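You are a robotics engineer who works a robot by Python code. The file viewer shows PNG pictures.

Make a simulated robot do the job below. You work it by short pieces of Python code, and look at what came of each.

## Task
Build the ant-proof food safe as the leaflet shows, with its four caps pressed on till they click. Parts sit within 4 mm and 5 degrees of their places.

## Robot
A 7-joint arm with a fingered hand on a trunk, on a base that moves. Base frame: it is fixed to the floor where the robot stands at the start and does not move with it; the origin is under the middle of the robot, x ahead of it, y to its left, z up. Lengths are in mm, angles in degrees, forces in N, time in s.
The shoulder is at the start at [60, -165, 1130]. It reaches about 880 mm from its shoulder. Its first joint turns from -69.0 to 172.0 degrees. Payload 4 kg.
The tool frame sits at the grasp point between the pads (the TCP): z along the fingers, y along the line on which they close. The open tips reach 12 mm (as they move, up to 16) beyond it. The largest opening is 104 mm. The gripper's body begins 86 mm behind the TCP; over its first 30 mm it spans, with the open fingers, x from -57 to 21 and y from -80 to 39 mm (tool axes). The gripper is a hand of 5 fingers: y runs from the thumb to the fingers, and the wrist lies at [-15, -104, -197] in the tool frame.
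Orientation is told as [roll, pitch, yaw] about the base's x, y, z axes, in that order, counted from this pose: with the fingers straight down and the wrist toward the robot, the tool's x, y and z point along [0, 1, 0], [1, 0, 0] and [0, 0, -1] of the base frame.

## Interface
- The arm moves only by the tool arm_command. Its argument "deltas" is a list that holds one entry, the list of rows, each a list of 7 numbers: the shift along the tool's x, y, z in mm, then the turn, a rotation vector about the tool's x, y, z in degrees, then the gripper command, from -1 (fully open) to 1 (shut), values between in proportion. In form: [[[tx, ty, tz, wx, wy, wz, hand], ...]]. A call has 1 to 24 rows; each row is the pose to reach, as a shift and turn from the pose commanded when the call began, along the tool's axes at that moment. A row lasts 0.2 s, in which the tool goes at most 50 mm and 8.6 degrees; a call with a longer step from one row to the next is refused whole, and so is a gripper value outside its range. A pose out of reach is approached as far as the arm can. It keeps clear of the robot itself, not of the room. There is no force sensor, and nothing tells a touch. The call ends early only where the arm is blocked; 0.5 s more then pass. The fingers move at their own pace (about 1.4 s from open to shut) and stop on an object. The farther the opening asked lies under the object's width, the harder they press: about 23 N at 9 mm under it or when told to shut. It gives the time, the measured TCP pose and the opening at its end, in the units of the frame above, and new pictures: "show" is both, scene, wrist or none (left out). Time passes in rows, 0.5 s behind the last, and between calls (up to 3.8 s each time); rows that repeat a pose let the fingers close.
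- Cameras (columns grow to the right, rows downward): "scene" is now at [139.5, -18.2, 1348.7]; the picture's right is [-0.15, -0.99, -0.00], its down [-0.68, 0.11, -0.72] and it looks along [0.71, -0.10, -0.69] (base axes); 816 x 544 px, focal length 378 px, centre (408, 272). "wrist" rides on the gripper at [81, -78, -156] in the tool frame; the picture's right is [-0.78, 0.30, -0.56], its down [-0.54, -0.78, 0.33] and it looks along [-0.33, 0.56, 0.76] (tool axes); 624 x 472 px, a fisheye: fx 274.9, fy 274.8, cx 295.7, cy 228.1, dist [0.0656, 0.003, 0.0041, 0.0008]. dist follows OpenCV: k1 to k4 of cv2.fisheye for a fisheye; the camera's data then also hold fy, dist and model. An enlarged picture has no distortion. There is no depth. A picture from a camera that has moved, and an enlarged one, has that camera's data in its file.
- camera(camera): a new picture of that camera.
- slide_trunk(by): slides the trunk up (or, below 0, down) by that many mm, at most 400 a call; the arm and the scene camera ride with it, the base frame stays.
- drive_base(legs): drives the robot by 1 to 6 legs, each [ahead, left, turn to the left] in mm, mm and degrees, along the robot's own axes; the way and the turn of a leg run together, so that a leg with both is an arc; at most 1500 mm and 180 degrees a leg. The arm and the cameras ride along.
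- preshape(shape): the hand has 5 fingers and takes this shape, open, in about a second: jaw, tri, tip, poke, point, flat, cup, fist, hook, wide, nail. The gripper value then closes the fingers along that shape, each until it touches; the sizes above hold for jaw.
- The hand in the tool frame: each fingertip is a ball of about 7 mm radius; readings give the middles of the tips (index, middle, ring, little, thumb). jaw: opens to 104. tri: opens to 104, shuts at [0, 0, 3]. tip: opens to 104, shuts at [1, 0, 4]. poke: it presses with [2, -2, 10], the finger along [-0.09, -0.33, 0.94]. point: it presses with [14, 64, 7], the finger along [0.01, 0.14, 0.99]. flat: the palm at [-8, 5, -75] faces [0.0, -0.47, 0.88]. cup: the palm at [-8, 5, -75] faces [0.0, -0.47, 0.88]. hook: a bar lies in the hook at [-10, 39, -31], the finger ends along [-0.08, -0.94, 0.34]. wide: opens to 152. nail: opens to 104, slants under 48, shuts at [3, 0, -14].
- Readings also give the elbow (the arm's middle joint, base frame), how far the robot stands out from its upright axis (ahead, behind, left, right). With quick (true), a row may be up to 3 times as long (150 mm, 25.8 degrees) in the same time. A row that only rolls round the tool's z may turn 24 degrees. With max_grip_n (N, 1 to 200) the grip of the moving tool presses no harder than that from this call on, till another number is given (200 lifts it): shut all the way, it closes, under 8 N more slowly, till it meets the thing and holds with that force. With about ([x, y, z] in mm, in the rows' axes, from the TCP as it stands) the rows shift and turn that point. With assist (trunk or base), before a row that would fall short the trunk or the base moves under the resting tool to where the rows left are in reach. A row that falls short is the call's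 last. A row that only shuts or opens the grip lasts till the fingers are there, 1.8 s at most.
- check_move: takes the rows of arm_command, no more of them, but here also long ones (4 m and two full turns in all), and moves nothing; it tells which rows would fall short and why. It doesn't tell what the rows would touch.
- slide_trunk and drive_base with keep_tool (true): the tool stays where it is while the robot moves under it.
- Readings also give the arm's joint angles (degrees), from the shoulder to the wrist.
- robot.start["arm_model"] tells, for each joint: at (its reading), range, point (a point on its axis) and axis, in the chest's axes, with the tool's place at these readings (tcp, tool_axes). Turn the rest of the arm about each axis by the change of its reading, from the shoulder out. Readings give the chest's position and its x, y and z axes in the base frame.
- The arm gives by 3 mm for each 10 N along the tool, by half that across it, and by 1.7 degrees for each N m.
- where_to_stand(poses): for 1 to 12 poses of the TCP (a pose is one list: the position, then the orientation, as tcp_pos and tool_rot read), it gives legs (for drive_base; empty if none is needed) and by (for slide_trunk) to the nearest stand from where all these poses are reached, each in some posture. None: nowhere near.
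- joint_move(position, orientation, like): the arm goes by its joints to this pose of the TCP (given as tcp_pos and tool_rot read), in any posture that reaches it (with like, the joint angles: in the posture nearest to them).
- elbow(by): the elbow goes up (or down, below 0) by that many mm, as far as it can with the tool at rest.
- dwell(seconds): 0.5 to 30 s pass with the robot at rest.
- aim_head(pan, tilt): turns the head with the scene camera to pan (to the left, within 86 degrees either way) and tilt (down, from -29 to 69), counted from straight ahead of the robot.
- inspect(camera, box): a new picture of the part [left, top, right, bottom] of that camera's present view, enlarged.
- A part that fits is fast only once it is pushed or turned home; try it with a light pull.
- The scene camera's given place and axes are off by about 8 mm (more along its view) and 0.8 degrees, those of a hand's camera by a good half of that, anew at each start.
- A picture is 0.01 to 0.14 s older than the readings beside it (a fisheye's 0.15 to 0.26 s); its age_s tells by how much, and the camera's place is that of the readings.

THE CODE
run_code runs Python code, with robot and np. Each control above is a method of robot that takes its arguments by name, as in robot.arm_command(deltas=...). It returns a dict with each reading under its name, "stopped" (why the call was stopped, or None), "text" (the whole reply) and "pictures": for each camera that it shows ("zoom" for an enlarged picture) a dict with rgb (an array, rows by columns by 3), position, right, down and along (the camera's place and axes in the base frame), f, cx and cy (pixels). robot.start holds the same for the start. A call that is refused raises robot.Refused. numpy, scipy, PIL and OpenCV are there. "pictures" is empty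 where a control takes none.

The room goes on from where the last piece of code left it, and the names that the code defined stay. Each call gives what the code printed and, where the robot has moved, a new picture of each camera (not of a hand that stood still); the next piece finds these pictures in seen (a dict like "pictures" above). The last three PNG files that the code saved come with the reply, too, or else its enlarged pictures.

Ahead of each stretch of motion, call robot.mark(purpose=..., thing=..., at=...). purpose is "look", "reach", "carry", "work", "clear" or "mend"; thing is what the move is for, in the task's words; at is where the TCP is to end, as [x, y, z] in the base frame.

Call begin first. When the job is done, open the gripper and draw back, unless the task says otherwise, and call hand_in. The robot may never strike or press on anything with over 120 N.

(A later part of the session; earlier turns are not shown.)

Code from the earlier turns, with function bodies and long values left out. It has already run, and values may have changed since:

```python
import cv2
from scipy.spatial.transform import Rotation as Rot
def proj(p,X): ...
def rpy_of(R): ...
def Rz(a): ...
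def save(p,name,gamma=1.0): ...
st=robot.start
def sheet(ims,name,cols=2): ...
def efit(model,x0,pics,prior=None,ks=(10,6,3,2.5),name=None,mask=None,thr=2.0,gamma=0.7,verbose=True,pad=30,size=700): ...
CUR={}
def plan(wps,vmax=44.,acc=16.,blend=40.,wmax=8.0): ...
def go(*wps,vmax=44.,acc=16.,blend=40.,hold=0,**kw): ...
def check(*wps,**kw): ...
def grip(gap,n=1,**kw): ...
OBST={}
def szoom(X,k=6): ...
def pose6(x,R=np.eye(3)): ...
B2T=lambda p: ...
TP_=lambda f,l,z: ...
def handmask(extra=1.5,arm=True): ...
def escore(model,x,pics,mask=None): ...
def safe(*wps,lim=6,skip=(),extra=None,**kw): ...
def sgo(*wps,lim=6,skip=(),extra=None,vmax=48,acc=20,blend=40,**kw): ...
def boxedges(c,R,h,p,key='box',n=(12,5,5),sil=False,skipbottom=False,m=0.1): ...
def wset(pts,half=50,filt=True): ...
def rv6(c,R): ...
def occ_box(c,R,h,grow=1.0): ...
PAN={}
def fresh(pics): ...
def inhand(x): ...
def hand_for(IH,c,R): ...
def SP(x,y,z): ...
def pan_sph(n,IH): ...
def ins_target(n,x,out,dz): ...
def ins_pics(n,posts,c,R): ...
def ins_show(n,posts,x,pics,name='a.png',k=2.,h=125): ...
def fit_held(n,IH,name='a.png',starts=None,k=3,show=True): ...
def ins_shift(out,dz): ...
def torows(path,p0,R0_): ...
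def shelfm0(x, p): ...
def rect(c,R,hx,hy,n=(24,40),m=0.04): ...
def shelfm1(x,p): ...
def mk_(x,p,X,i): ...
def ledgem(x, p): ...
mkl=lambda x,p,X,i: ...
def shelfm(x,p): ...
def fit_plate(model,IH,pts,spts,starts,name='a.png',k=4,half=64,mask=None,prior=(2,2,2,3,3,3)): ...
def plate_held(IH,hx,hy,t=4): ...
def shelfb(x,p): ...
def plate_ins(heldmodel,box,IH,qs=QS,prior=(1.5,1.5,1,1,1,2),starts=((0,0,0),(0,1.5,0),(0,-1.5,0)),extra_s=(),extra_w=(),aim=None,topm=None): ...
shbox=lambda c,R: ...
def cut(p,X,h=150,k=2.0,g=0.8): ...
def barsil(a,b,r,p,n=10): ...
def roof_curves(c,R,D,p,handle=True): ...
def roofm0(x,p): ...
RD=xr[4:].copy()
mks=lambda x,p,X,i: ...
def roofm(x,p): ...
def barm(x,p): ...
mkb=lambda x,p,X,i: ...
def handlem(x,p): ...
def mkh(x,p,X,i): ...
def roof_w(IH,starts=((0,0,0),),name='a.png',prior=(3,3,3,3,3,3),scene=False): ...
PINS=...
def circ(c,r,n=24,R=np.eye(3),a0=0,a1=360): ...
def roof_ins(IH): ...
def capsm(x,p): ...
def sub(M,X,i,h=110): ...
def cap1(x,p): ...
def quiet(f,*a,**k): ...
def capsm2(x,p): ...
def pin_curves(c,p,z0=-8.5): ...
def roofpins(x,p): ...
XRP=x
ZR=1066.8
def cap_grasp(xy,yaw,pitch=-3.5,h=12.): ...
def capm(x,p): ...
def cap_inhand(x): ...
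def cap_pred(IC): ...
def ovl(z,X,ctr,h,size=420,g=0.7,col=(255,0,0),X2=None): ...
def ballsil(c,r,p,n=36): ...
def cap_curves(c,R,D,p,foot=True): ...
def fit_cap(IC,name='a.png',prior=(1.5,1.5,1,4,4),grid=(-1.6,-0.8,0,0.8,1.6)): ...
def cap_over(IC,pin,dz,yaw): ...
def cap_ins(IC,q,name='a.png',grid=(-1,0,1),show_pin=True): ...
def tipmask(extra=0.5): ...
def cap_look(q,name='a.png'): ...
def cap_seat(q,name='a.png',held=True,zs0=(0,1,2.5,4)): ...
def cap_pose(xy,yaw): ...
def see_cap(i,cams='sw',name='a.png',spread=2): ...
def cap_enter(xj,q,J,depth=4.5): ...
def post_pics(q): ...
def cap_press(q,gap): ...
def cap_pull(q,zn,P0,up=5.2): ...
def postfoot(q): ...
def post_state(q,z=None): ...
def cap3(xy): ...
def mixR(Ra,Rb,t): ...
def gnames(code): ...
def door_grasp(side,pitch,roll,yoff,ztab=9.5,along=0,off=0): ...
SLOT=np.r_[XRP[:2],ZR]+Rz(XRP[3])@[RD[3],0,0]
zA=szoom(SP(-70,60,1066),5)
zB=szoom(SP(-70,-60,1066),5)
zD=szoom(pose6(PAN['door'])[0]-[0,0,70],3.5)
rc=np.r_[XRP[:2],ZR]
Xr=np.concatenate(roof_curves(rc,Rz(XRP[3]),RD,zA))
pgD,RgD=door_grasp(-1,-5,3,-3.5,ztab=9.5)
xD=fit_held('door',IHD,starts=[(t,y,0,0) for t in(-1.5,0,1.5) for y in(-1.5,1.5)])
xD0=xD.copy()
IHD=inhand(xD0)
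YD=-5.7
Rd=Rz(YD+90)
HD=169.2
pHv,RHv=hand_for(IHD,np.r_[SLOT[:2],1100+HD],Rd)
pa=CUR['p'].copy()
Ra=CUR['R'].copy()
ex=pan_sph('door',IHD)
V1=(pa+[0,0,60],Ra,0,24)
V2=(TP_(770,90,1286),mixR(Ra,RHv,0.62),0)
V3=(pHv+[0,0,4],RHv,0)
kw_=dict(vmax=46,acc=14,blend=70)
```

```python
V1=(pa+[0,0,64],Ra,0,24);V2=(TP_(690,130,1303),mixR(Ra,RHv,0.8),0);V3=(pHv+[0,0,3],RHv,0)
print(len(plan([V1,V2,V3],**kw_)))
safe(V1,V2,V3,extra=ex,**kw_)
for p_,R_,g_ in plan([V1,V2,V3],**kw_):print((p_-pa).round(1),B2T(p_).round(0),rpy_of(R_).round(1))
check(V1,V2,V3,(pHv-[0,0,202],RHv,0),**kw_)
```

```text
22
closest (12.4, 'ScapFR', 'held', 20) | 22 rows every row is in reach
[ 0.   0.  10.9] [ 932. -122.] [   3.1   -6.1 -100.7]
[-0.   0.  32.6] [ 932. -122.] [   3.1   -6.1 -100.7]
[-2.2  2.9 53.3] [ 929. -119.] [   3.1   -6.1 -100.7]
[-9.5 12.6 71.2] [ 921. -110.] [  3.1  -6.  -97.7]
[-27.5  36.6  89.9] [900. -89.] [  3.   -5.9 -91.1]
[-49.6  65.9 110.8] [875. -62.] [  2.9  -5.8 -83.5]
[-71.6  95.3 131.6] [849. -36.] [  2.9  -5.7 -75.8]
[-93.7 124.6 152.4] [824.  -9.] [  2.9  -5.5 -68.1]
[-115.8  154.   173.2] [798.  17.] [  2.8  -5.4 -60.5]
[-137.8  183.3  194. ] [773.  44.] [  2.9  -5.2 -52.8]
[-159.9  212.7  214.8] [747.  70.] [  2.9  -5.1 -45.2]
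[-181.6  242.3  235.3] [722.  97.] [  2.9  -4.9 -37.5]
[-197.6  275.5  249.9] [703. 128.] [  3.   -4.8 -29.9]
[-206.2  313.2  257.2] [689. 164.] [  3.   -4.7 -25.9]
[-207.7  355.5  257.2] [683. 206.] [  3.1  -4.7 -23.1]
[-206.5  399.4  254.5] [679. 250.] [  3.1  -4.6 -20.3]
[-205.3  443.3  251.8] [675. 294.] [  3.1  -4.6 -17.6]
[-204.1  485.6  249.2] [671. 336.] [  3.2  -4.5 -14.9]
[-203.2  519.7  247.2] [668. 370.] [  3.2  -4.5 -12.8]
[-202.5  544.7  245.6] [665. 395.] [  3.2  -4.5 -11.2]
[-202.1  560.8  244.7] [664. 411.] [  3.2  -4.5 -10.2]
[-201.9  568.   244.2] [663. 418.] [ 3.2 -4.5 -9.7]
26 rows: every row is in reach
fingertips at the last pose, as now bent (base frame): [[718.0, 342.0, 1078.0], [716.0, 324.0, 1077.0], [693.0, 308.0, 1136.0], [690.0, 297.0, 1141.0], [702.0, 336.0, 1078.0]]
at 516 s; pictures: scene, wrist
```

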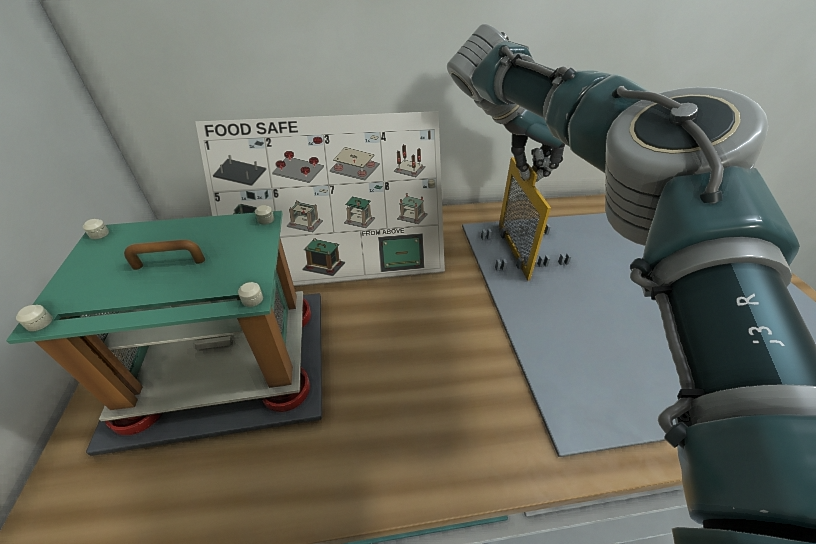

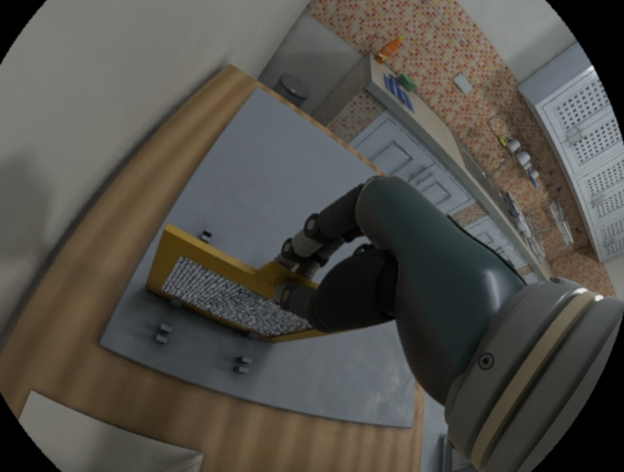

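```python
robot.mark(purpose='carry',thing='door',at=[float(v) for v in np.round(pHv-[0,0,200])])
go(V1,V2,V3,hold=2,**kw_)
print(st['fingertips'])
xD=fit_held('door',IHD)
```

```text
rows 24 t 521.4 at [ 709.4  335.4 1285. ] [  3.3  -4.3 -10. ] dev [ 0.9  0.3 -0.3] [ 0.09  0.16 -0.25] gap 0.2 q [139  -4 -88  76  97 -93  85]
[[9.4, 6.4, 4.9], [-7.7, 8.6, 3.8], [-24.6, -4.2, -66.2], [-36.8, -4.6, -70.7], [0.6, -8.0, 2.5]]
[2.74, 2.54, 2.47, 2.45, 2.38, 2.38, 2.36, 2.31, 2.27, 2.16, 2.15, 2.1, 2.1, 2.03, 2.02, 2.02, 1.93, 1.74]
fit [ 714.62  338.49 1266.09    0.68   -2.16   85.05] sd [0.22 0.08 0.41 0.07 0.08 0.12] n [78, 8, 23, 63, 68] med 0.72 in 0.74
in hand [ 2.9  3.2 19.4] change [2.3 3.8 6.2] [-1.02 -1.8   1.01]
at 521 s; pictures: scene, wrist, a.png
```

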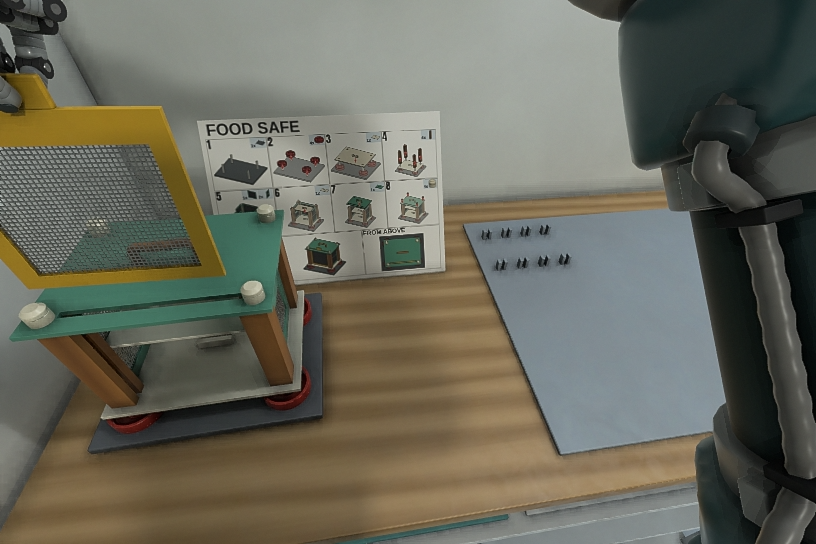

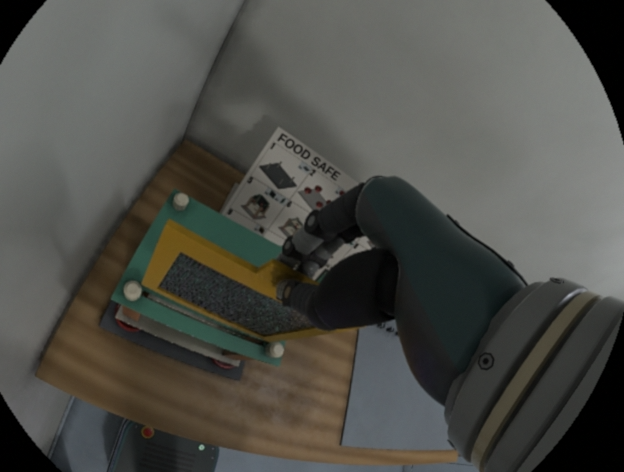

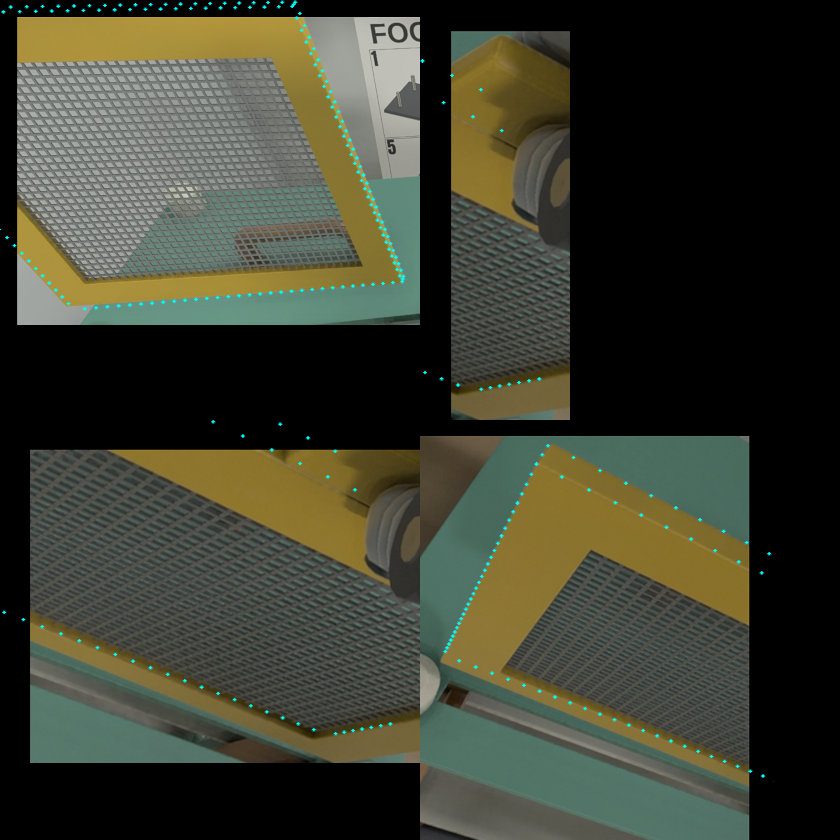

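```python
from scipy import ndimage as ndi
def yellowpic(p):
    im=cv2.GaussianBlur(p['rgb'].astype(np.float32),(0,0),1.0);r,g,b=im[...,0],im[...,1],im[...,2]
    m=(r>g*1.08)&(g>r*0.68)&(b<0.52*g)&(r>40)
    m=ndi.binary_opening(m,iterations=2)
    q={k:v for k,v in p.items() if k not in('_g','vis')};q['m']=m;return q
def door_sil(x,p,sil=False):
    c,R=pose6(x);return boxedges(c-R[:,2]*HD/2,R,np.array([88.8,2.55,HD/2]),p,key='door',n=(44,3,44),m=0.015,sil=sil)
def door_pics(x):
    c,R=pose6(x);B=lambda a,z:c+R[:,0]*a-R[:,2]*z
    S=[szoom(B(70,HD)-[0,0,15],5),szoom(B(-70,HD)-[0,0,15],5),szoom(B(-50,30),3),szoom(SP(60,0,ZR),2.5)]
    W=wset([B(70,10),B(75,HD-5),B(0,HD),B(-70,HD)],45)+wset([SP(60,80,ZR)],45)
    for w in W:w['isw']=True
    return S+W
DP=door_pics(xD)
ims=[]
for p in DP:
    q=yellowpic(p);im=(255*(p['rgb']/255.)**0.7).astype(np.uint8).copy();e=q['m']^ndi.binary_erosion(q['m'],iterations=1);im[e]=(255,0,255)
    ims.append(cv2.resize(im,(480,480*im.shape[0]//im.shape[1])))
H_=max(i.shape[0] for i in ims);ims=[np.pad(i,((0,H_-i.shape[0]),(0,0),(0,0))) for i in ims]
from PIL import Image
while len(ims)%3:ims.append(np.zeros_like(ims[0]))
Image.fromarray(np.concatenate([np.concatenate(ims[i:i+3],1) for i in range(0,len(ims),3)],0)).save('a.png')
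```

```text
at 521 s; pictures: a.png
```

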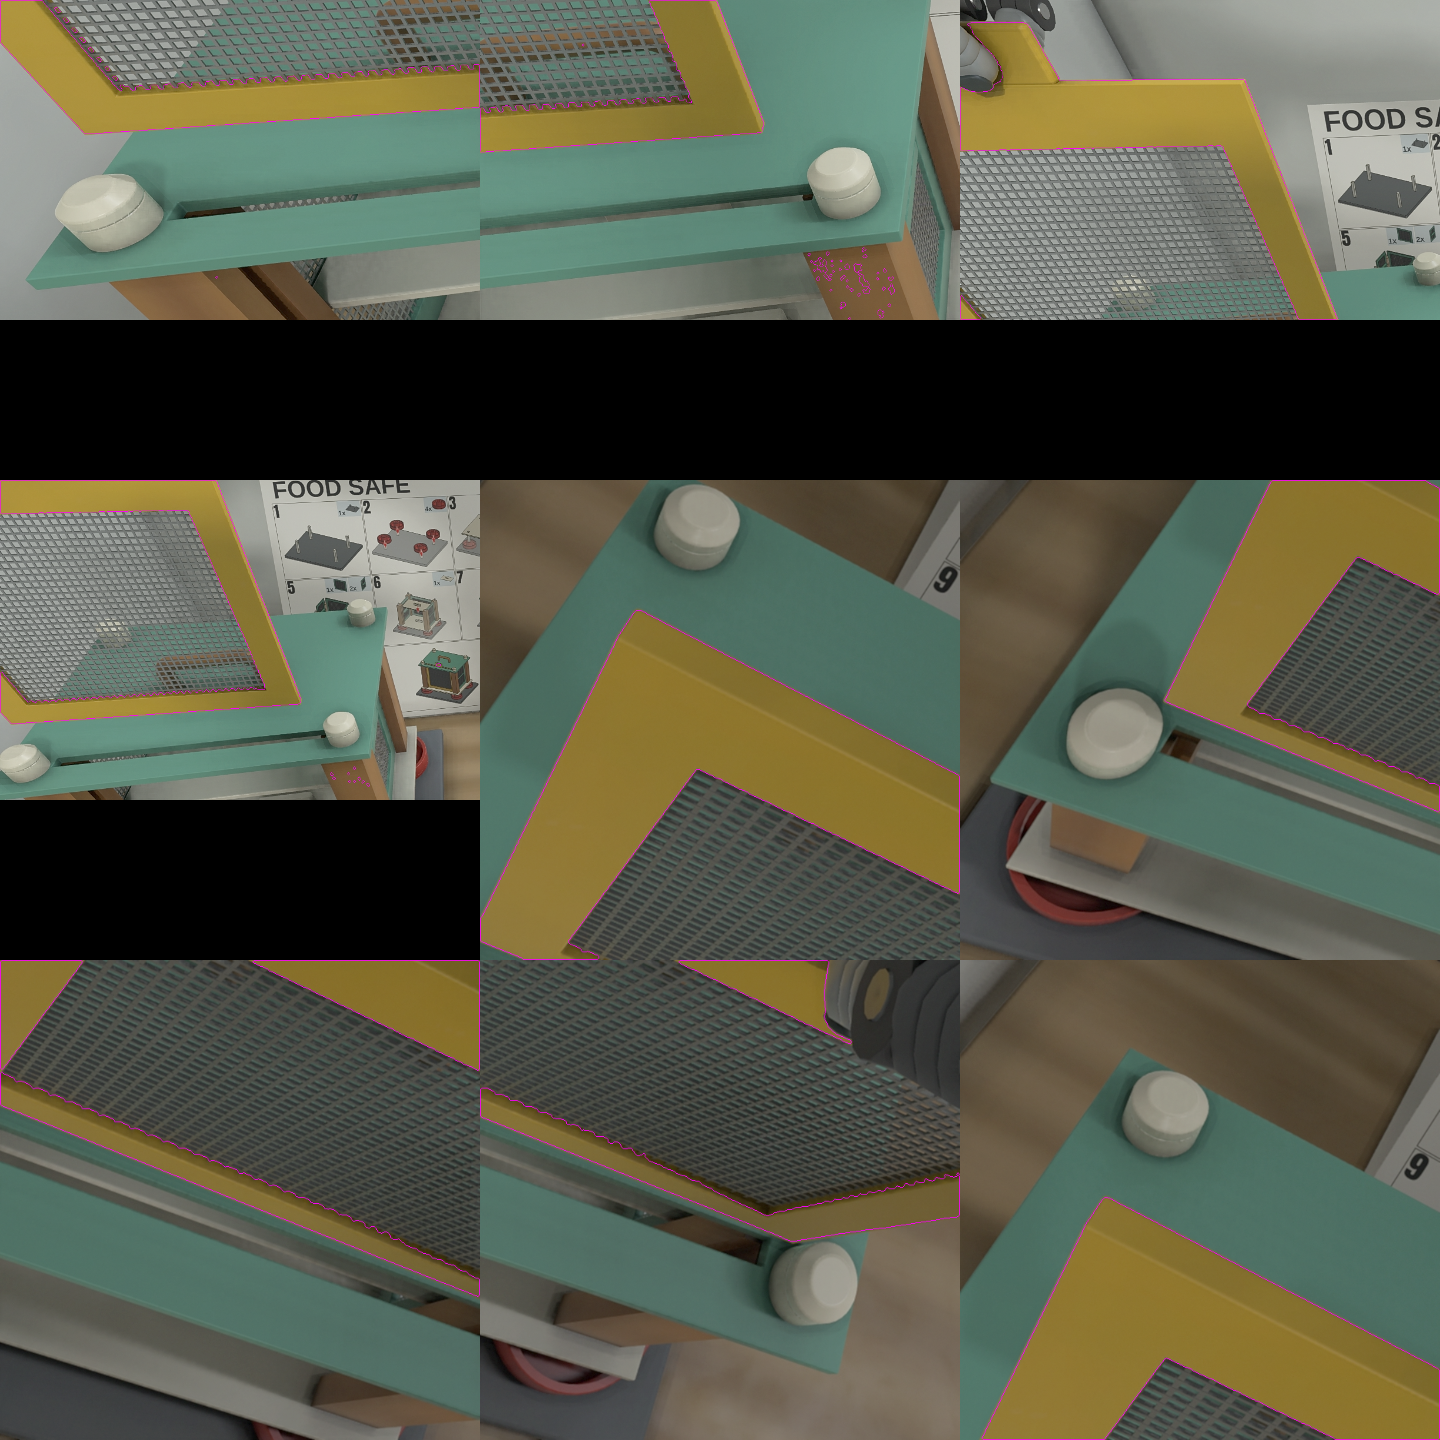

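```python
from scipy.ndimage import map_coordinates
from scipy.optimize import least_squares
RC_=np.r_[XRP[:2],ZR]
def wx(L,x,p):
    # wrist nuisance: shift 10:13, turn about the camera 13:16
    if not p.get('isw'):return L
    Rw=Rot.from_rotvec(x[13:16],degrees=True).as_matrix();o=p['position']
    return [(l-o)@Rw.T+o+x[10:13] for l in L]
def unwx_cam(x,p):
    if not p.get('isw'):return p['position']
    return p['position']-x[10:13]
def dmodel(x,p,sil=False):
    L=door_sil(x[:6],p,sil);p['nheld']=sum(len(l) for l in L)
    RL=roof_curves(RC_+x[6:9],Rz(x[9]+XRP[3]),RD,p,handle=False)
    return wx(L+RL[:4]+RL[20:24],x,p)
def dmask_factory():
    hm=handmask(1)
    def mk(x,p,X,i):
        ok=hm(x,p,X,i);k=p['nheld'];c,R=pose6(x[:6])
        if p.get('isw'):
            Rw=Rot.from_rotvec(x[13:16],degrees=True).as_matrix();X=(X-p['position']-x[10:13])@Rw+p['position']
        q=dict(p,position=unwx_cam(x,p))
        loc=(X[:k]-c)@R
        ok[:k]&=~((np.abs(loc[:,0])<26)&(loc[:,2]>-3))&(X[:k,2]>ZR+1.5)
        ok[:k]&=occ_box(c+R[:,2]*12,R,[23,2.6,11],1)(x,q,X[:k],i)
        ok[k:]&=occ_box(c-R[:,2]*HD/2,R,[88.8,2.55,HD/2],1.5)(x,q,X[k:],i)&occ_box(c+R[:,2]*12,R,[23,2.6,11],1)(x,q,X[k:],i)
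        for qq in PINS:ok&=occ_box(np.r_[PINS[qq][:2],ZR+10],np.eye(3),[10,10,10],0.5)(x,q,X,i)
        ok[k:]&=occ_box(*OBST['Shandle'],1)(x,q,X[k:],i)
        return ok
    return mk
def polfit(x0,pics,mk,prior,ks=(40,20,10,5)):
    x=np.array(x0,float);x00=x.copy();M=[cv2.GaussianBlur(yellowpic(p)['m'].astype(np.float32),(0,0),1.5) for p in pics]
    mod=lambda x,p:wx(door_sil(x[:6],p,True),x,p)
    for k in ks:
        ms=[]
        for p,m in zip(pics,M):
            cs=mod(x,p);UV=[proj(p,c) for c in cs];T=np.concatenate([np.gradient(u,axis=0) for u in UV]);uv=np.concatenate(UV)
            T/=np.linalg.norm(T,axis=1)[:,None]+1e-9;N=np.c_[-T[:,1],T[:,0]];N*=np.sign(((uv-uv.mean(0))*N).sum(1))[:,None]
            s=np.arange(-k-1,k+1.01,0.5);P=uv[:,None]+s[None,:,None]*N[:,None];pr=map_coordinates(m,[P[...,1],P[...,0]],order=1,mode='nearest')
            g=pr[:,:-4]-pr[:,4:];ss=s[2:-2];j=(g*np.exp(-0.5*(ss/k/2)**2)).argmax(1);H,W_=m.shape
            p['nheld']=len(uv);ok=(g[np.arange(len(j)),j]>0.3)&(uv[:,0]>3)&(uv[:,0]<W_-4)&(uv[:,1]>3)&(uv[:,1]<H-4)&mk(x,p,np.concatenate(cs),0)
            ms.append((uv+ss[j][:,None]*N,N,ok))
        f=lambda x:np.concatenate([((proj(p,np.concatenate(mod(x,p)))-m)*N).sum(1)[ok] for p,(m,N,ok) in zip(pics,ms)])
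        for _ in range(3):
            w=1/(1+(f(x)/max(k/4,1))**2);x=least_squares(lambda x:np.r_[f(x)*np.sqrt(w)/2,(x-x00)/prior],x,x_scale='jac',max_nfev=8).x
    print('outline',x[:6].round(2),'med',np.median(np.abs(f(x))).round(2),[int(m[2].sum()) for m in ms]);return x
def door_report(x):
    c,R=pose6(x[:6]);Rr=Rz(x[9]+XRP[3]);s0=RC_+x[6:9]+Rr@[RD[3],0,0]
    for nm,a in(('left',88.8),('right',-88.8)):
        print(nm,'bottom vs slot (x,y,z)',((c+R[:,0]*a-R[:,2]*HD-s0)@Rr-[0,a,0]).round(2),' top',((c+R[:,0]*a-s0)@Rr-[0,a,0]).round(2))
    Rt=Rr@Rz(90);print('turn needed (base rv)',Rot.from_matrix(Rt@R.T).as_rotvec(degrees=True).round(2),'roof',x[6:10].round(2),'wrist',x[10:].round(2))
def door_measure(xd,pics=None,nu=None,name='a.png',big=True):
    pics=pics or door_pics(xd);fresh(pics);mk=dmask_factory()
    x0=np.r_[xd[:6],np.zeros(10) if nu is None else nu]
    x=polfit(x0,pics,mk,[6,6,6,5,5,5,.01,.01,.01,.01,1,1,1,.15,.15,.15],ks=(40,20,10,5) if big else (14,8,4));fresh(pics)
    # roof alone first
    def rmod(y,p):return dmodel(np.r_[x[:6],y],p)
    def rmk(y,p,X,i):
        ok=mk(np.r_[x[:6],y],p,X,i);ok[:p['nheld']]=False;return ok
    y=efit(rmod,np.r_[x0[6:10],x[10:]],pics,prior=[1,1,.4,.3,1.5,1.5,1.5,.2,.2,.2],mask=rmk,ks=(10,6,3),verbose=False);fresh(pics)
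    x=polfit(np.r_[x[:6],y],pics,mk,[6,6,6,5,5,5]+[.01]*10,ks=(12,5));fresh(pics)
    x=efit(dmodel,x,pics,prior=[3,3,3,3,3,3,1,1,.4,.3,1.5,1.5,1.5,.2,.2,.2],mask=mk,ks=(5,3,2.5))
    door_report(x)
    ims=[]
    for p in [pics[i] for i in(0,1,5,7) if i<len(pics)]:
        X=np.concatenate(dmodel(x,p));uv=proj(p,X[mk(x,p,X,0)]);im=np.ascontiguousarray((255*(p['rgb']/255.)**0.7).astype(np.uint8))
        for u,v in uv:
            if 0<=u<im.shape[1] and 0<=v<im.shape[0]:cv2.circle(im,(int(round(u*8)),int(round(v*8))),9,(255,0,0),-1,cv2.LINE_AA,3)
        ims.append(cv2.resize(im,(700,700*im.shape[0]//im.shape[1]),interpolation=cv2.INTER_AREA))
    rows=[np.concatenate(ims[i:i+2],1) for i in range(0,len(ims)-1,2)];Image.fromarray(np.concatenate(rows,0)).save(name)
    return x,pics
xd_=rv6(CUR['p']+CUR['R']@IHD[0],CUR['R']@IHD[1])
XD,_=door_measure(xd_,DP)
print(inhand(XD[:6])[0])
```

```text
outline [ 707.83  335.04 1273.31    0.99   -2.05   83.83] med 0.05 [39, 39, 49, 91, 55, 59, 33, 32, 40]
outline [ 708.91  335.42 1273.06    1.11   -1.76   83.8 ] med 0.39 [39, 39, 49, 90, 56, 59, 34, 33, 40]
fit [ 708.7   334.89 1273.02    1.24   -1.85   83.75   -0.36   -1.78    0.36    0.48    0.55    4.24    0.28   -0.2    -0.05   -0.1 ] sd [0.56 0.17 0.22 0.08 0.12 0.06 0.22 0.11 0.22 0.05 0.63 0.28 0.42 0.05 0.08 0.05] n [91, 146, 113, 290, 97, 138, 111, 82, 87] med 0.28 in 0.94
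left bottom vs slot (x,y,z) [ 1.84  6.79 39.89]  top [  0.92   0.86 208.98]
right bottom vs slot (x,y,z) [-0.18  6.92 33.64]  top [ -1.1    0.98 202.74]
turn needed (base rv) [-1.97  0.5   0.66] roof [-0.36 -1.78  0.36  0.48] wrist [ 0.55  4.24  0.28 -0.2  -0.05 -0.1 ]
[-1.281 -1.466 11.889]
at 521 s; pictures: a.png
```

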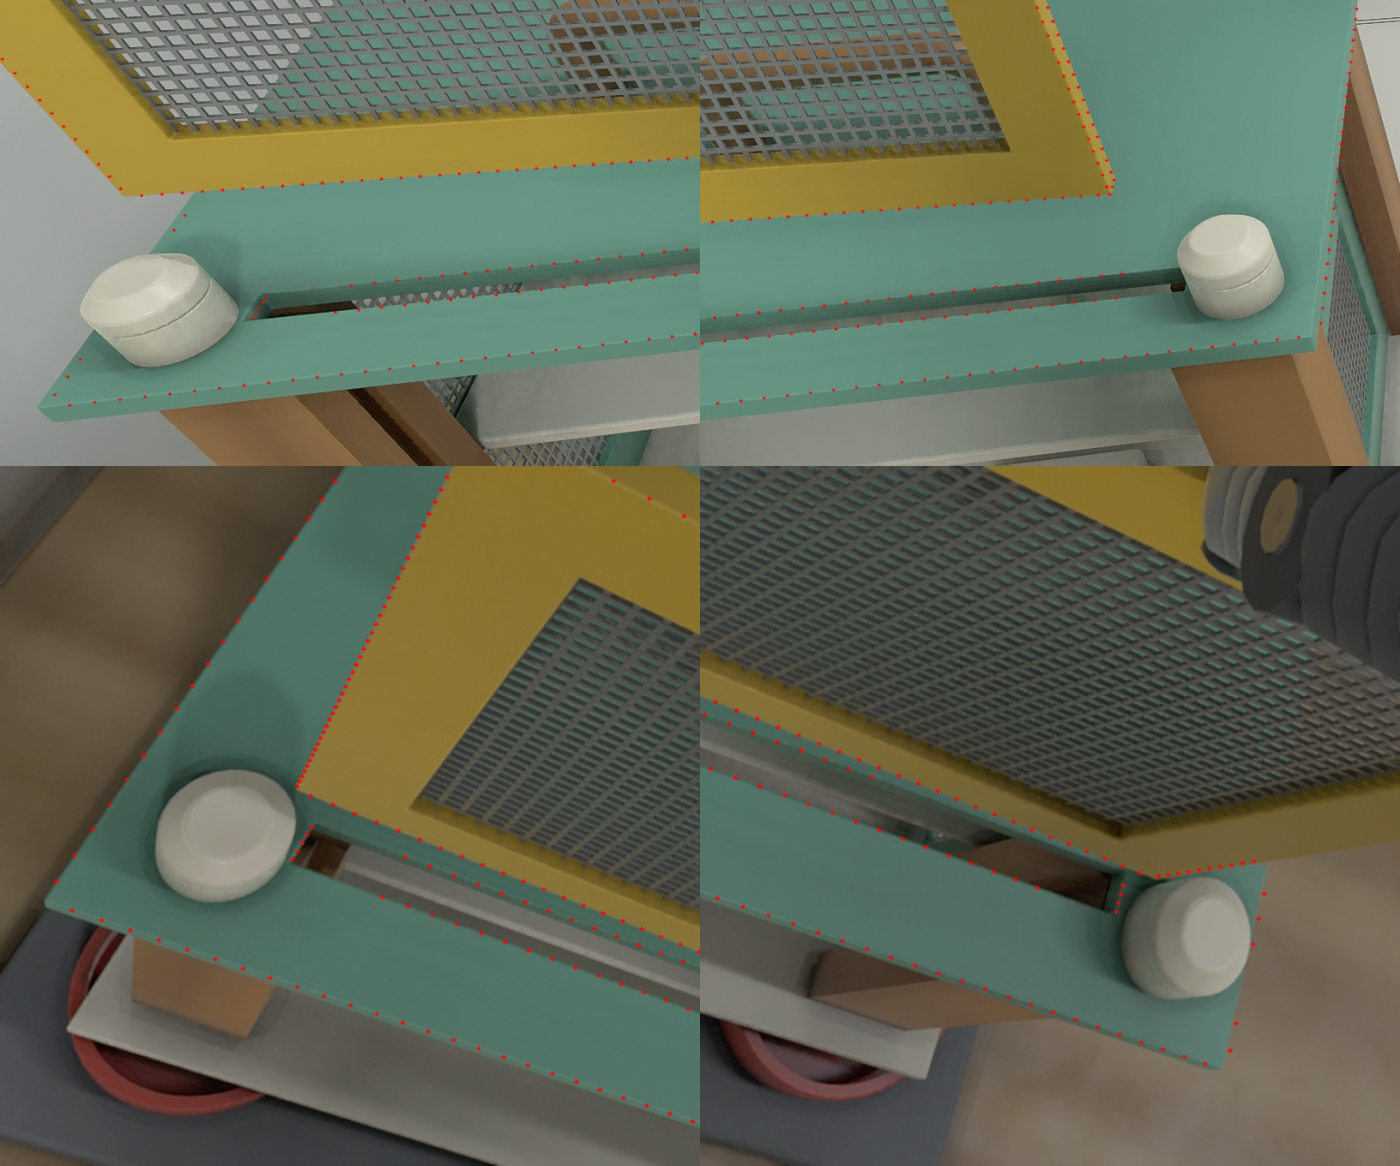

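```python
def dmodel(x,p,sil=False):
    L=door_sil(x[:6],p,sil);p['nheld']=sum(len(l) for l in L)
    c=RC_+x[6:9];Rr=Rz(x[9]+XRP[3]);RL=roof_curves(c,Rr,RD,p,handle=False)
    return wx(L+boxedges(c-[0,0,3.1],Rr,np.array([RD[0]+.15,RD[1]+.15,3.1]),p,key='roof',n=(40,48,3),m=0.02)+RL[20:24],x,p)
def door_measure(xd,pics=None,nu=None,name='a.png',big=True,show=(0,1,5,7)):
    pics=pics or door_pics(xd);fresh(pics);mk=dmask_factory();nu=np.zeros(10) if nu is None else np.array(nu,float)
    x=polfit(np.r_[xd[:6],nu],pics,mk,[6,6,6,5,5,5,.01,.01,.01,.01,1,1,1,.15,.15,.15],ks=(40,20,10,5) if big else (14,8,4));fresh(pics)
    def rmod(y,p):return dmodel(np.r_[x[:6],y],p)
    def rmk(y,p,X,i):
        ok=mk(np.r_[x[:6],y],p,X,i);ok[:p['nheld']]=False
        uv=proj(p,X);H,W_=p['rgb'].shape[:2];return ok&(uv[:,0]>2)&(uv[:,0]<W_-3)&(uv[:,1]>2)&(uv[:,1]<H-3)
    res=[]
    for dr,dw in((0,0),(1.2,0),(-1.2,0),(0,2),(0,-2),(1.2,2)):
        y0=nu.copy();y0[1]+=dr;y0[5]+=dw
        y=efit(rmod,y0,pics,prior=[1,1,.4,.3,1.5,1.5,1.5,.2,.2,.2],mask=rmk,ks=(8,5,3),verbose=False);res.append((escore(rmod,y,pics,rmk),y))
    res.sort(key=lambda r:-r[0]);print([(round(float(s),2),y[:2].round(1).tolist()) for s,y in res]);y=res[0][1];fresh(pics)
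    x=polfit(np.r_[x[:6],y],pics,mk,[6,6,6,5,5,5]+[.01]*10,ks=(12,5));fresh(pics)
    x=efit(dmodel,x,pics,prior=[3,3,3,3,3,3,1,1,.4,.3,1.5,1.5,1.5,.2,.2,.2],mask=mk,ks=(5,3,2.5))
    door_report(x);door_draw(x,[pics[i] for i in show if i<len(pics)],mk,name)
    return x,pics
def door_draw(x,pics,mk,name='a.png'):
    ims=[]
    for p in pics:
        X=np.concatenate(dmodel(x,p));uv=proj(p,X[mk(x,p,X,0)]);im=np.ascontiguousarray((255*(p['rgb']/255.)**0.7).astype(np.uint8))
        for u,v in uv:
            if 0<=u<im.shape[1] and 0<=v<im.shape[0]:cv2.circle(im,(int(round(u*8)),int(round(v*8))),9,(255,0,0),-1,cv2.LINE_AA,3)
        ims.append(cv2.resize(im,(700,700*im.shape[0]//im.shape[1]),interpolation=cv2.INTER_AREA))
    rows=[]
    for i in range(0,len(ims)-1,2):
        h=max(ims[i].shape[0],ims[i+1].shape[0]);rows.append(np.concatenate([np.pad(m,((0,h-m.shape[0]),(0,0),(0,0))) for m in ims[i:i+2]],1))
    Image.fromarray(np.concatenate(rows,0)).save(name)
XD,_=door_measure(XD,DP,big=False)
print(inhand(XD[:6])[0])
```

```text
outline [ 707.96  335.08 1273.26    0.99   -2.02   83.81] med 0.2 [39, 39, 49, 90, 54, 59, 33, 32, 39]
[(4.39, [0.3, 0.3]), (4.39, [0.3, 0.3]), (4.38, [0.4, 0.4]), (4.32, [-0.2, -1.5]), (4.12, [0.4, 0.4]), (4.06, [0.3, 0.3])]
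outline [ 709.66  335.33 1272.68    1.32   -1.83   83.83] med 0.39 [39, 38, 49, 91, 13, 20, 33, 32, 12]
fit [ 710.01  335.3  1272.46    1.27   -1.53   83.59    0.5     0.41   -0.19    0.38   -1.07    0.27   -0.34   -0.     -0.18    0.04] sd [0.48 0.15 0.19 0.07 0.11 0.07 0.16 0.08 0.15 0.04 0.53 0.83 0.37 0.12 0.07 0.05] n [128, 210, 113, 379, 59, 128, 140, 109, 60] med 0.28 in 0.91
left bottom vs slot (x,y,z) [ 1.94  4.38 39.55]  top [  1.66  -0.98 208.66]
right bottom vs slot (x,y,z) [-0.31  4.48 33.92]  top [ -0.59  -0.87 203.04]
turn needed (base rv) [-1.8   0.26  0.73] roof [ 0.5   0.41 -0.19  0.38] wrist [-1.07  0.27 -0.34 -0.   -0.18  0.04]
[-0.681 -0.29  12.572]
at 521 s; pictures: a.png
```

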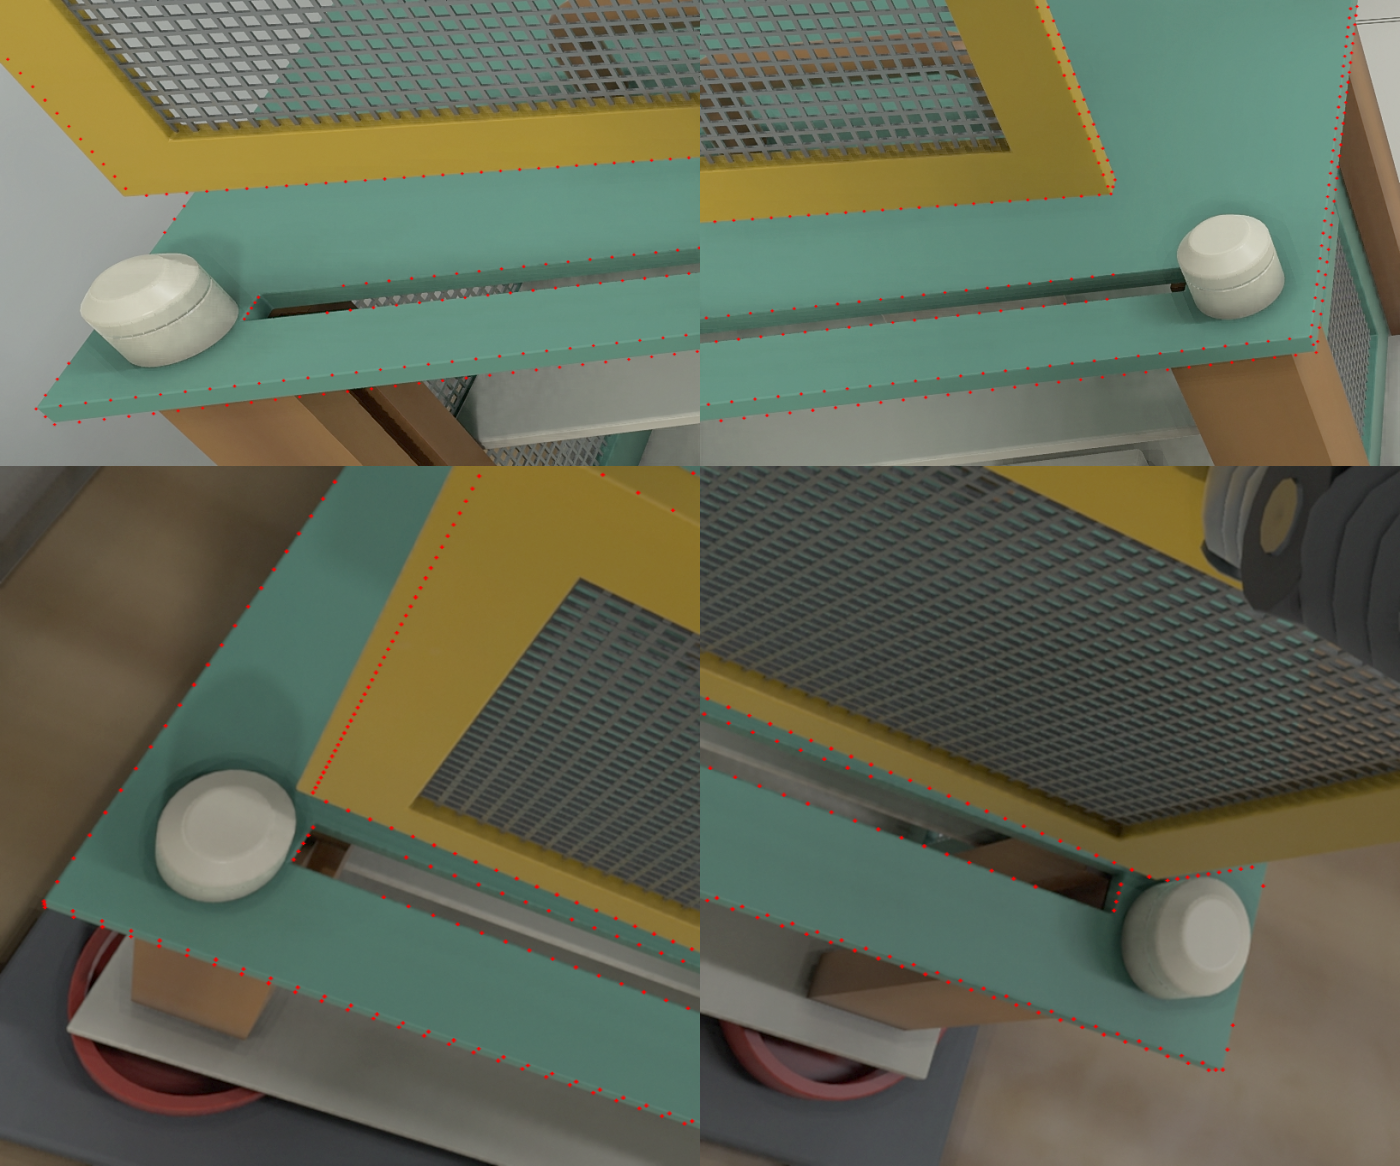

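```python
def roofL(x,p):
    c=RC_+x[6:9];Rr=Rz(x[9]+XRP[3]);RL=roof_curves(c,Rr,RD,p,handle=False)
    return boxedges(c-[0,0,2.55],Rr,np.array([RD[0]+.2,RD[1]+.1,2.55]),p,key='roof',n=(40,48,3),m=0.02,sil=bool(p.get('isw')))+RL[20:24]
def dmodel(x,p,sil=False):
    L=door_sil(x[:6],p,sil);p['nheld']=sum(len(l) for l in L);return wx(L+roofL(x,p),x,p)
DPR=np.array([6,6,6,5,5,5,1,1,.4,.3,1.5,2,1.5,.2,.2,.2])
def bothfit(x0,pics,mk,prior=DPR,ks=((40,0),(25,8),(12,6),(6,3),(4,2.5)),xp=None):
    x=np.array(x0,float);x00=np.r_[x[:6],np.zeros(10)] if xp is None else xp
    for p in pics:
        if '_m' not in p:p['_m']=cv2.GaussianBlur(yellowpic(p)['m'].astype(np.float32),(0,0),1.5);p['_i']=cv2.GaussianBlur((255*(p['rgb']/255.)**0.7).astype(np.float32),(0,0),1.0)
    mod=lambda x,p:dmodel(x,p,True)
    for kd,kr in ks:
        ms=[];fresh(pics)
        for p in pics:
            cs=mod(x,p);n=p['nheld'];UV=[proj(p,c) for c in cs];T=np.concatenate([np.gradient(u,axis=0) for u in UV]);uv=np.concatenate(UV)
            T/=np.linalg.norm(T,axis=1)[:,None]+1e-9;N=np.c_[-T[:,1],T[:,0]];N[:n]*=np.sign(((uv[:n]-uv[:n].mean(0))*N[:n]).sum(1))[:,None]
            H,W_=p['_m'].shape;ok=(uv[:,0]>4)&(uv[:,0]<W_-5)&(uv[:,1]>4)&(uv[:,1]<H-5)&mk(x,p,np.concatenate(cs),0);off=np.zeros(len(uv))
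            def prof(sl,k,step):
                s=np.arange(-k-1,k+1.01,step);P=uv[sl,None]+s[None,:,None]*N[sl,None];return s,P
            s,P=prof(slice(0,n),kd,0.25);pr=map_coordinates(p['_m'],[P[...,1],P[...,0]],order=1,mode='nearest');g=pr[:,:-4]-pr[:,4:];ss=s[2:-2]
            j=(g*np.exp(-0.5*(ss/kd/2)**2)).argmax(1);ok[:n]&=g[np.arange(n),j]>0.15;off[:n]=ss[j]
            if kd<=6:
                # polish on the picture itself
                s2=np.arange(-3.5,3.51,0.25);P=uv[:n,None]+(off[:n,None]+s2[None])[...,None]*N[:n,None]
                pf=sum(np.stack([map_coordinates(p['_i'][...,c],[(P+t*T[:n,None])[...,1],(P+t*T[:n,None])[...,0]],order=1,mode='nearest') for c in range(3)],-1) for t in(-2,0,2))
                off[:n]+=s2[2:-2][np.linalg.norm(pf[:,4:]-pf[:,:-4],axis=-1).argmax(1)]
            if kr:
                s,P=prof(slice(n,None),kr,0.25)
                pf=sum(np.stack([map_coordinates(p['_i'][...,c],[(P+t*T[n:,None])[...,1],(P+t*T[n:,None])[...,0]],order=1,mode='nearest') for c in range(3)],-1) for t in(-2,0,2))/3
                g=np.linalg.norm(pf[:,4:]-pf[:,:-4],axis=-1);ss=s[2:-2];loc=np.zeros_like(g,bool);loc[:,1:-1]=(g[:,1:-1]>=g[:,2:])&(g[:,1:-1]>=g[:,:-2])
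                sc=np.sqrt(g)*loc*np.exp(-0.5*(ss/kr)**2);j=sc.argmax(1);i=np.arange(len(j));ok[n:]&=(g[i,j]>2)&(sc[i,j]>0);off[n:]=ss[j]
            else:ok[n:]=False
            ms.append((uv+off[:,None]*N,N,ok,np.r_[np.full(n,max(kd/3,1)),np.full(len(uv)-n,max(kr/4,0.8))]))
        cc=np.concatenate([m[3][m[2]] for m in ms])
        f=lambda x:np.concatenate([((proj(p,np.concatenate(mod(x,p)))-m)*N).sum(1)[ok] for p,(m,N,ok,_) in zip(pics,ms)])
        for _ in range(3):
            w=1/(1+(f(x)/cc)**2);sol=least_squares(lambda x:np.r_[f(x)*np.sqrt(w)/2,(x-x00)/prior],x,x_scale='jac',max_nfev=8);x=sol.x
    r=f(x);print('both',x[:6].round(2),'med',np.median(np.abs(r)).round(2),'in',(np.abs(r)<1.5).mean().round(2),'n',len(r));return x
mkD=dmask_factory()
XD=bothfit(np.r_[707.9,335.05,1273.3,1,-2.05,83.8,0.3,0.3,0,0.38,0,2,0,0,0,0],DP,mkD)
door_report(XD);door_draw(XD,[DP[i] for i in(0,1,5,7)],mkD);print(inhand(XD[:6])[0])
```

```text
both [ 707.18  334.5  1273.51    0.99   -2.12   83.73] med 0.26 in 0.96 n 1174
left bottom vs slot (x,y,z) [ 1.38  4.53 40.33]  top [ -0.51  -1.48 209.41]
right bottom vs slot (x,y,z) [-0.47  4.65 34.  ]  top [ -2.37  -1.36 203.08]
turn needed (base rv) [-1.97  0.83  0.61] roof [-0.32 -0.05  0.47  0.41] wrist [ 2.07  4.35  1.08 -0.16  0.18 -0.04]
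[-1.887 -2.853 11.254]
at 521 s; pictures: a.png
```

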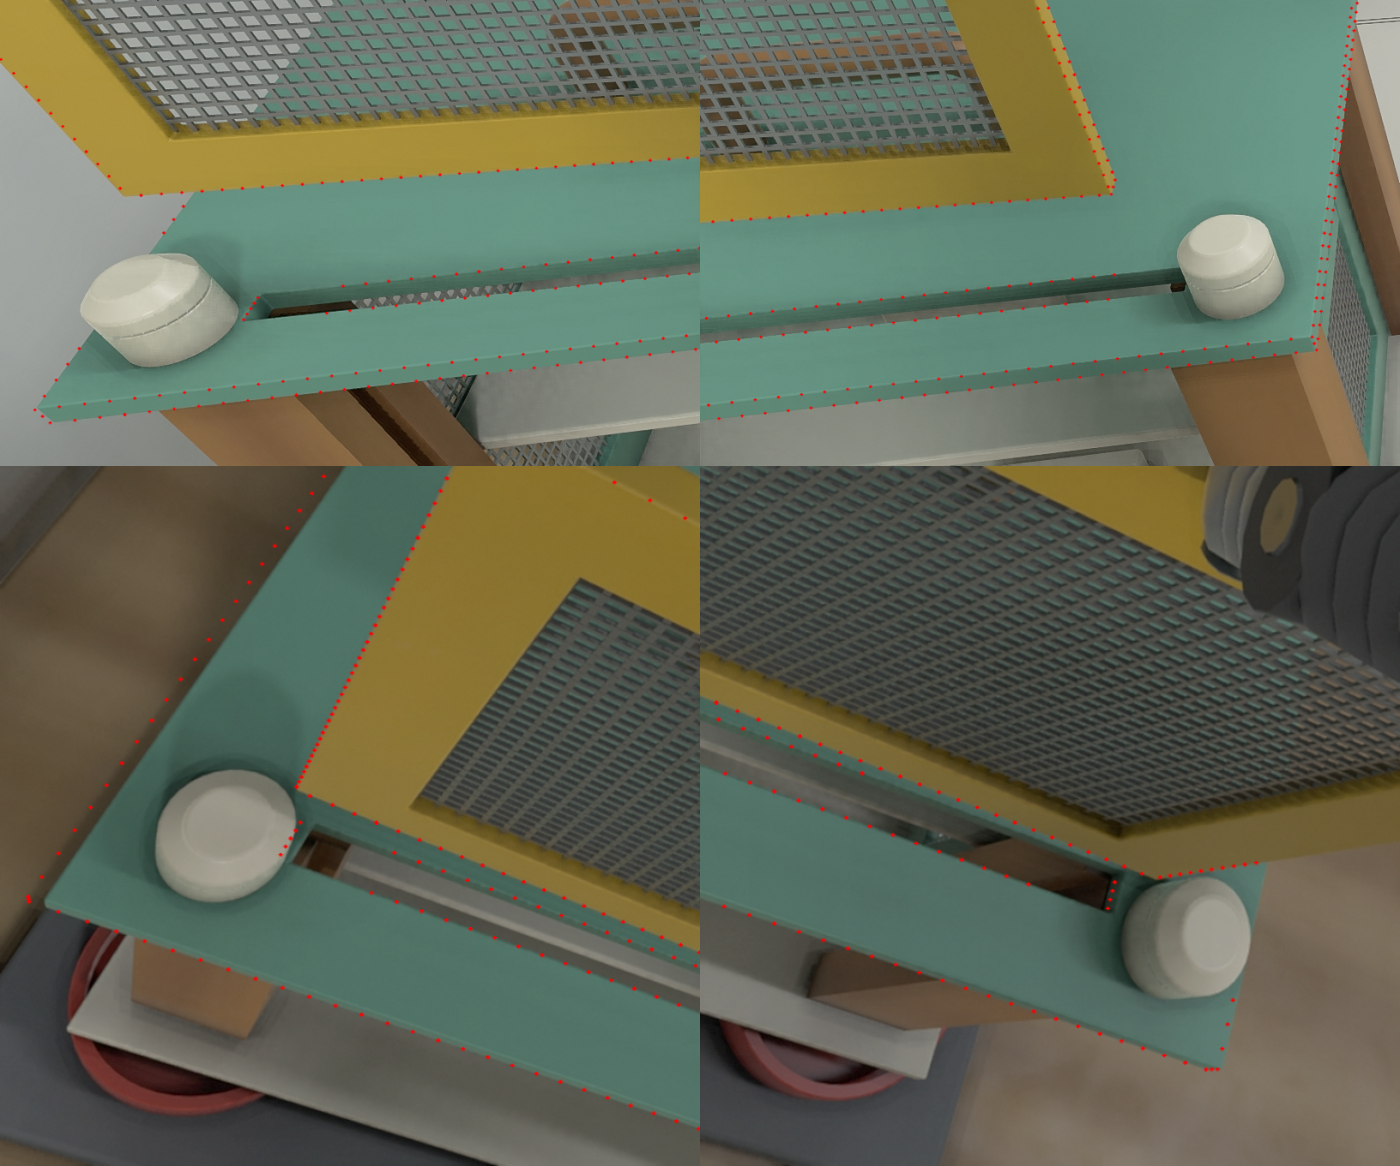

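```python
DD=[88.8,169.2]
def door_sil(x,p,sil=False,D=None):
    hl,H_=D if D is not None else DD
    c,R=pose6(x);return boxedges(c-R[:,2]*H_/2,R,np.array([hl,2.55,H_/2]),p,key='door',n=(44,3,44),m=0.015,sil=sil)
def dmodel(x,p,sil=False):
    L=door_sil(x[:6],p,sil,np.array(DD)+x[16:18]);p['nheld']=sum(len(l) for l in L);return wx(L+roofL(x,p),x,p)
def door_report(x):
    c,R=pose6(x[:6]);Rr=Rz(x[9]+XRP[3]);s0=RC_+x[6:9]+Rr@[RD[3],0,0];hl,H_=np.array(DD)+x[16:18]
    for nm,a in(('left',hl),('right',-hl)):
        print(nm,'bottom vs slot (x,y,z)',((c+R[:,0]*a-R[:,2]*H_-s0)@Rr-[0,a,0]).round(2),' top',((c+R[:,0]*a-s0)@Rr-[0,a,0]).round(2))
    Rt=Rr@Rz(90);print('turn needed (base rv)',Rot.from_matrix(Rt@R.T).as_rotvec(degrees=True).round(2),'roof',x[6:10].round(2),'wrist',x[10:16].round(2),'size',round(hl,2),round(H_,2))
DPR=np.array([6,6,6,5,5,5,1,1,.4,.3,1.5,2,1.5,.25,.25,.25,1.5,1.5])
# start with the wrist nuisance that fits the roof
x_=np.r_[709.5,335.5,1272.5,1.2,-1.8,83.8,0.3,0.3,0,0.38,-1.0,0.3,-0.3,0,-0.18,0.04,0,0]
xp_=np.r_[x_[:6],np.zeros(12)]
XD=bothfit(x_,DP,mkD,prior=DPR,ks=((45,6),(45,6),(25,6),(12,6),(6,3),(4,2.5)),xp=xp_)
door_report(XD);door_draw(XD,[DP[i] for i in(0,1,5,7)],mkD);print(inhand(XD[:6])[0])
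```

```text
both [ 710.34  336.31 1272.47    1.36   -1.5    83.58] med 0.26 in 0.97 n 1238
left bottom vs slot (x,y,z) [ 2.13  5.9  39.52]  top [  2.1    0.45 208.57]
right bottom vs slot (x,y,z) [-0.05  6.01 33.72]  top [ -0.08   0.55 202.77]
turn needed (base rv) [-1.84  0.18  0.7 ] roof [ 0.2  -0.   -0.    0.34] wrist [-1.29  1.15 -0.82 -0.06 -0.25  0.05] size 89.94 169.14
[ 0.361 -0.146 12.637]
at 521 s; pictures: a.png
```

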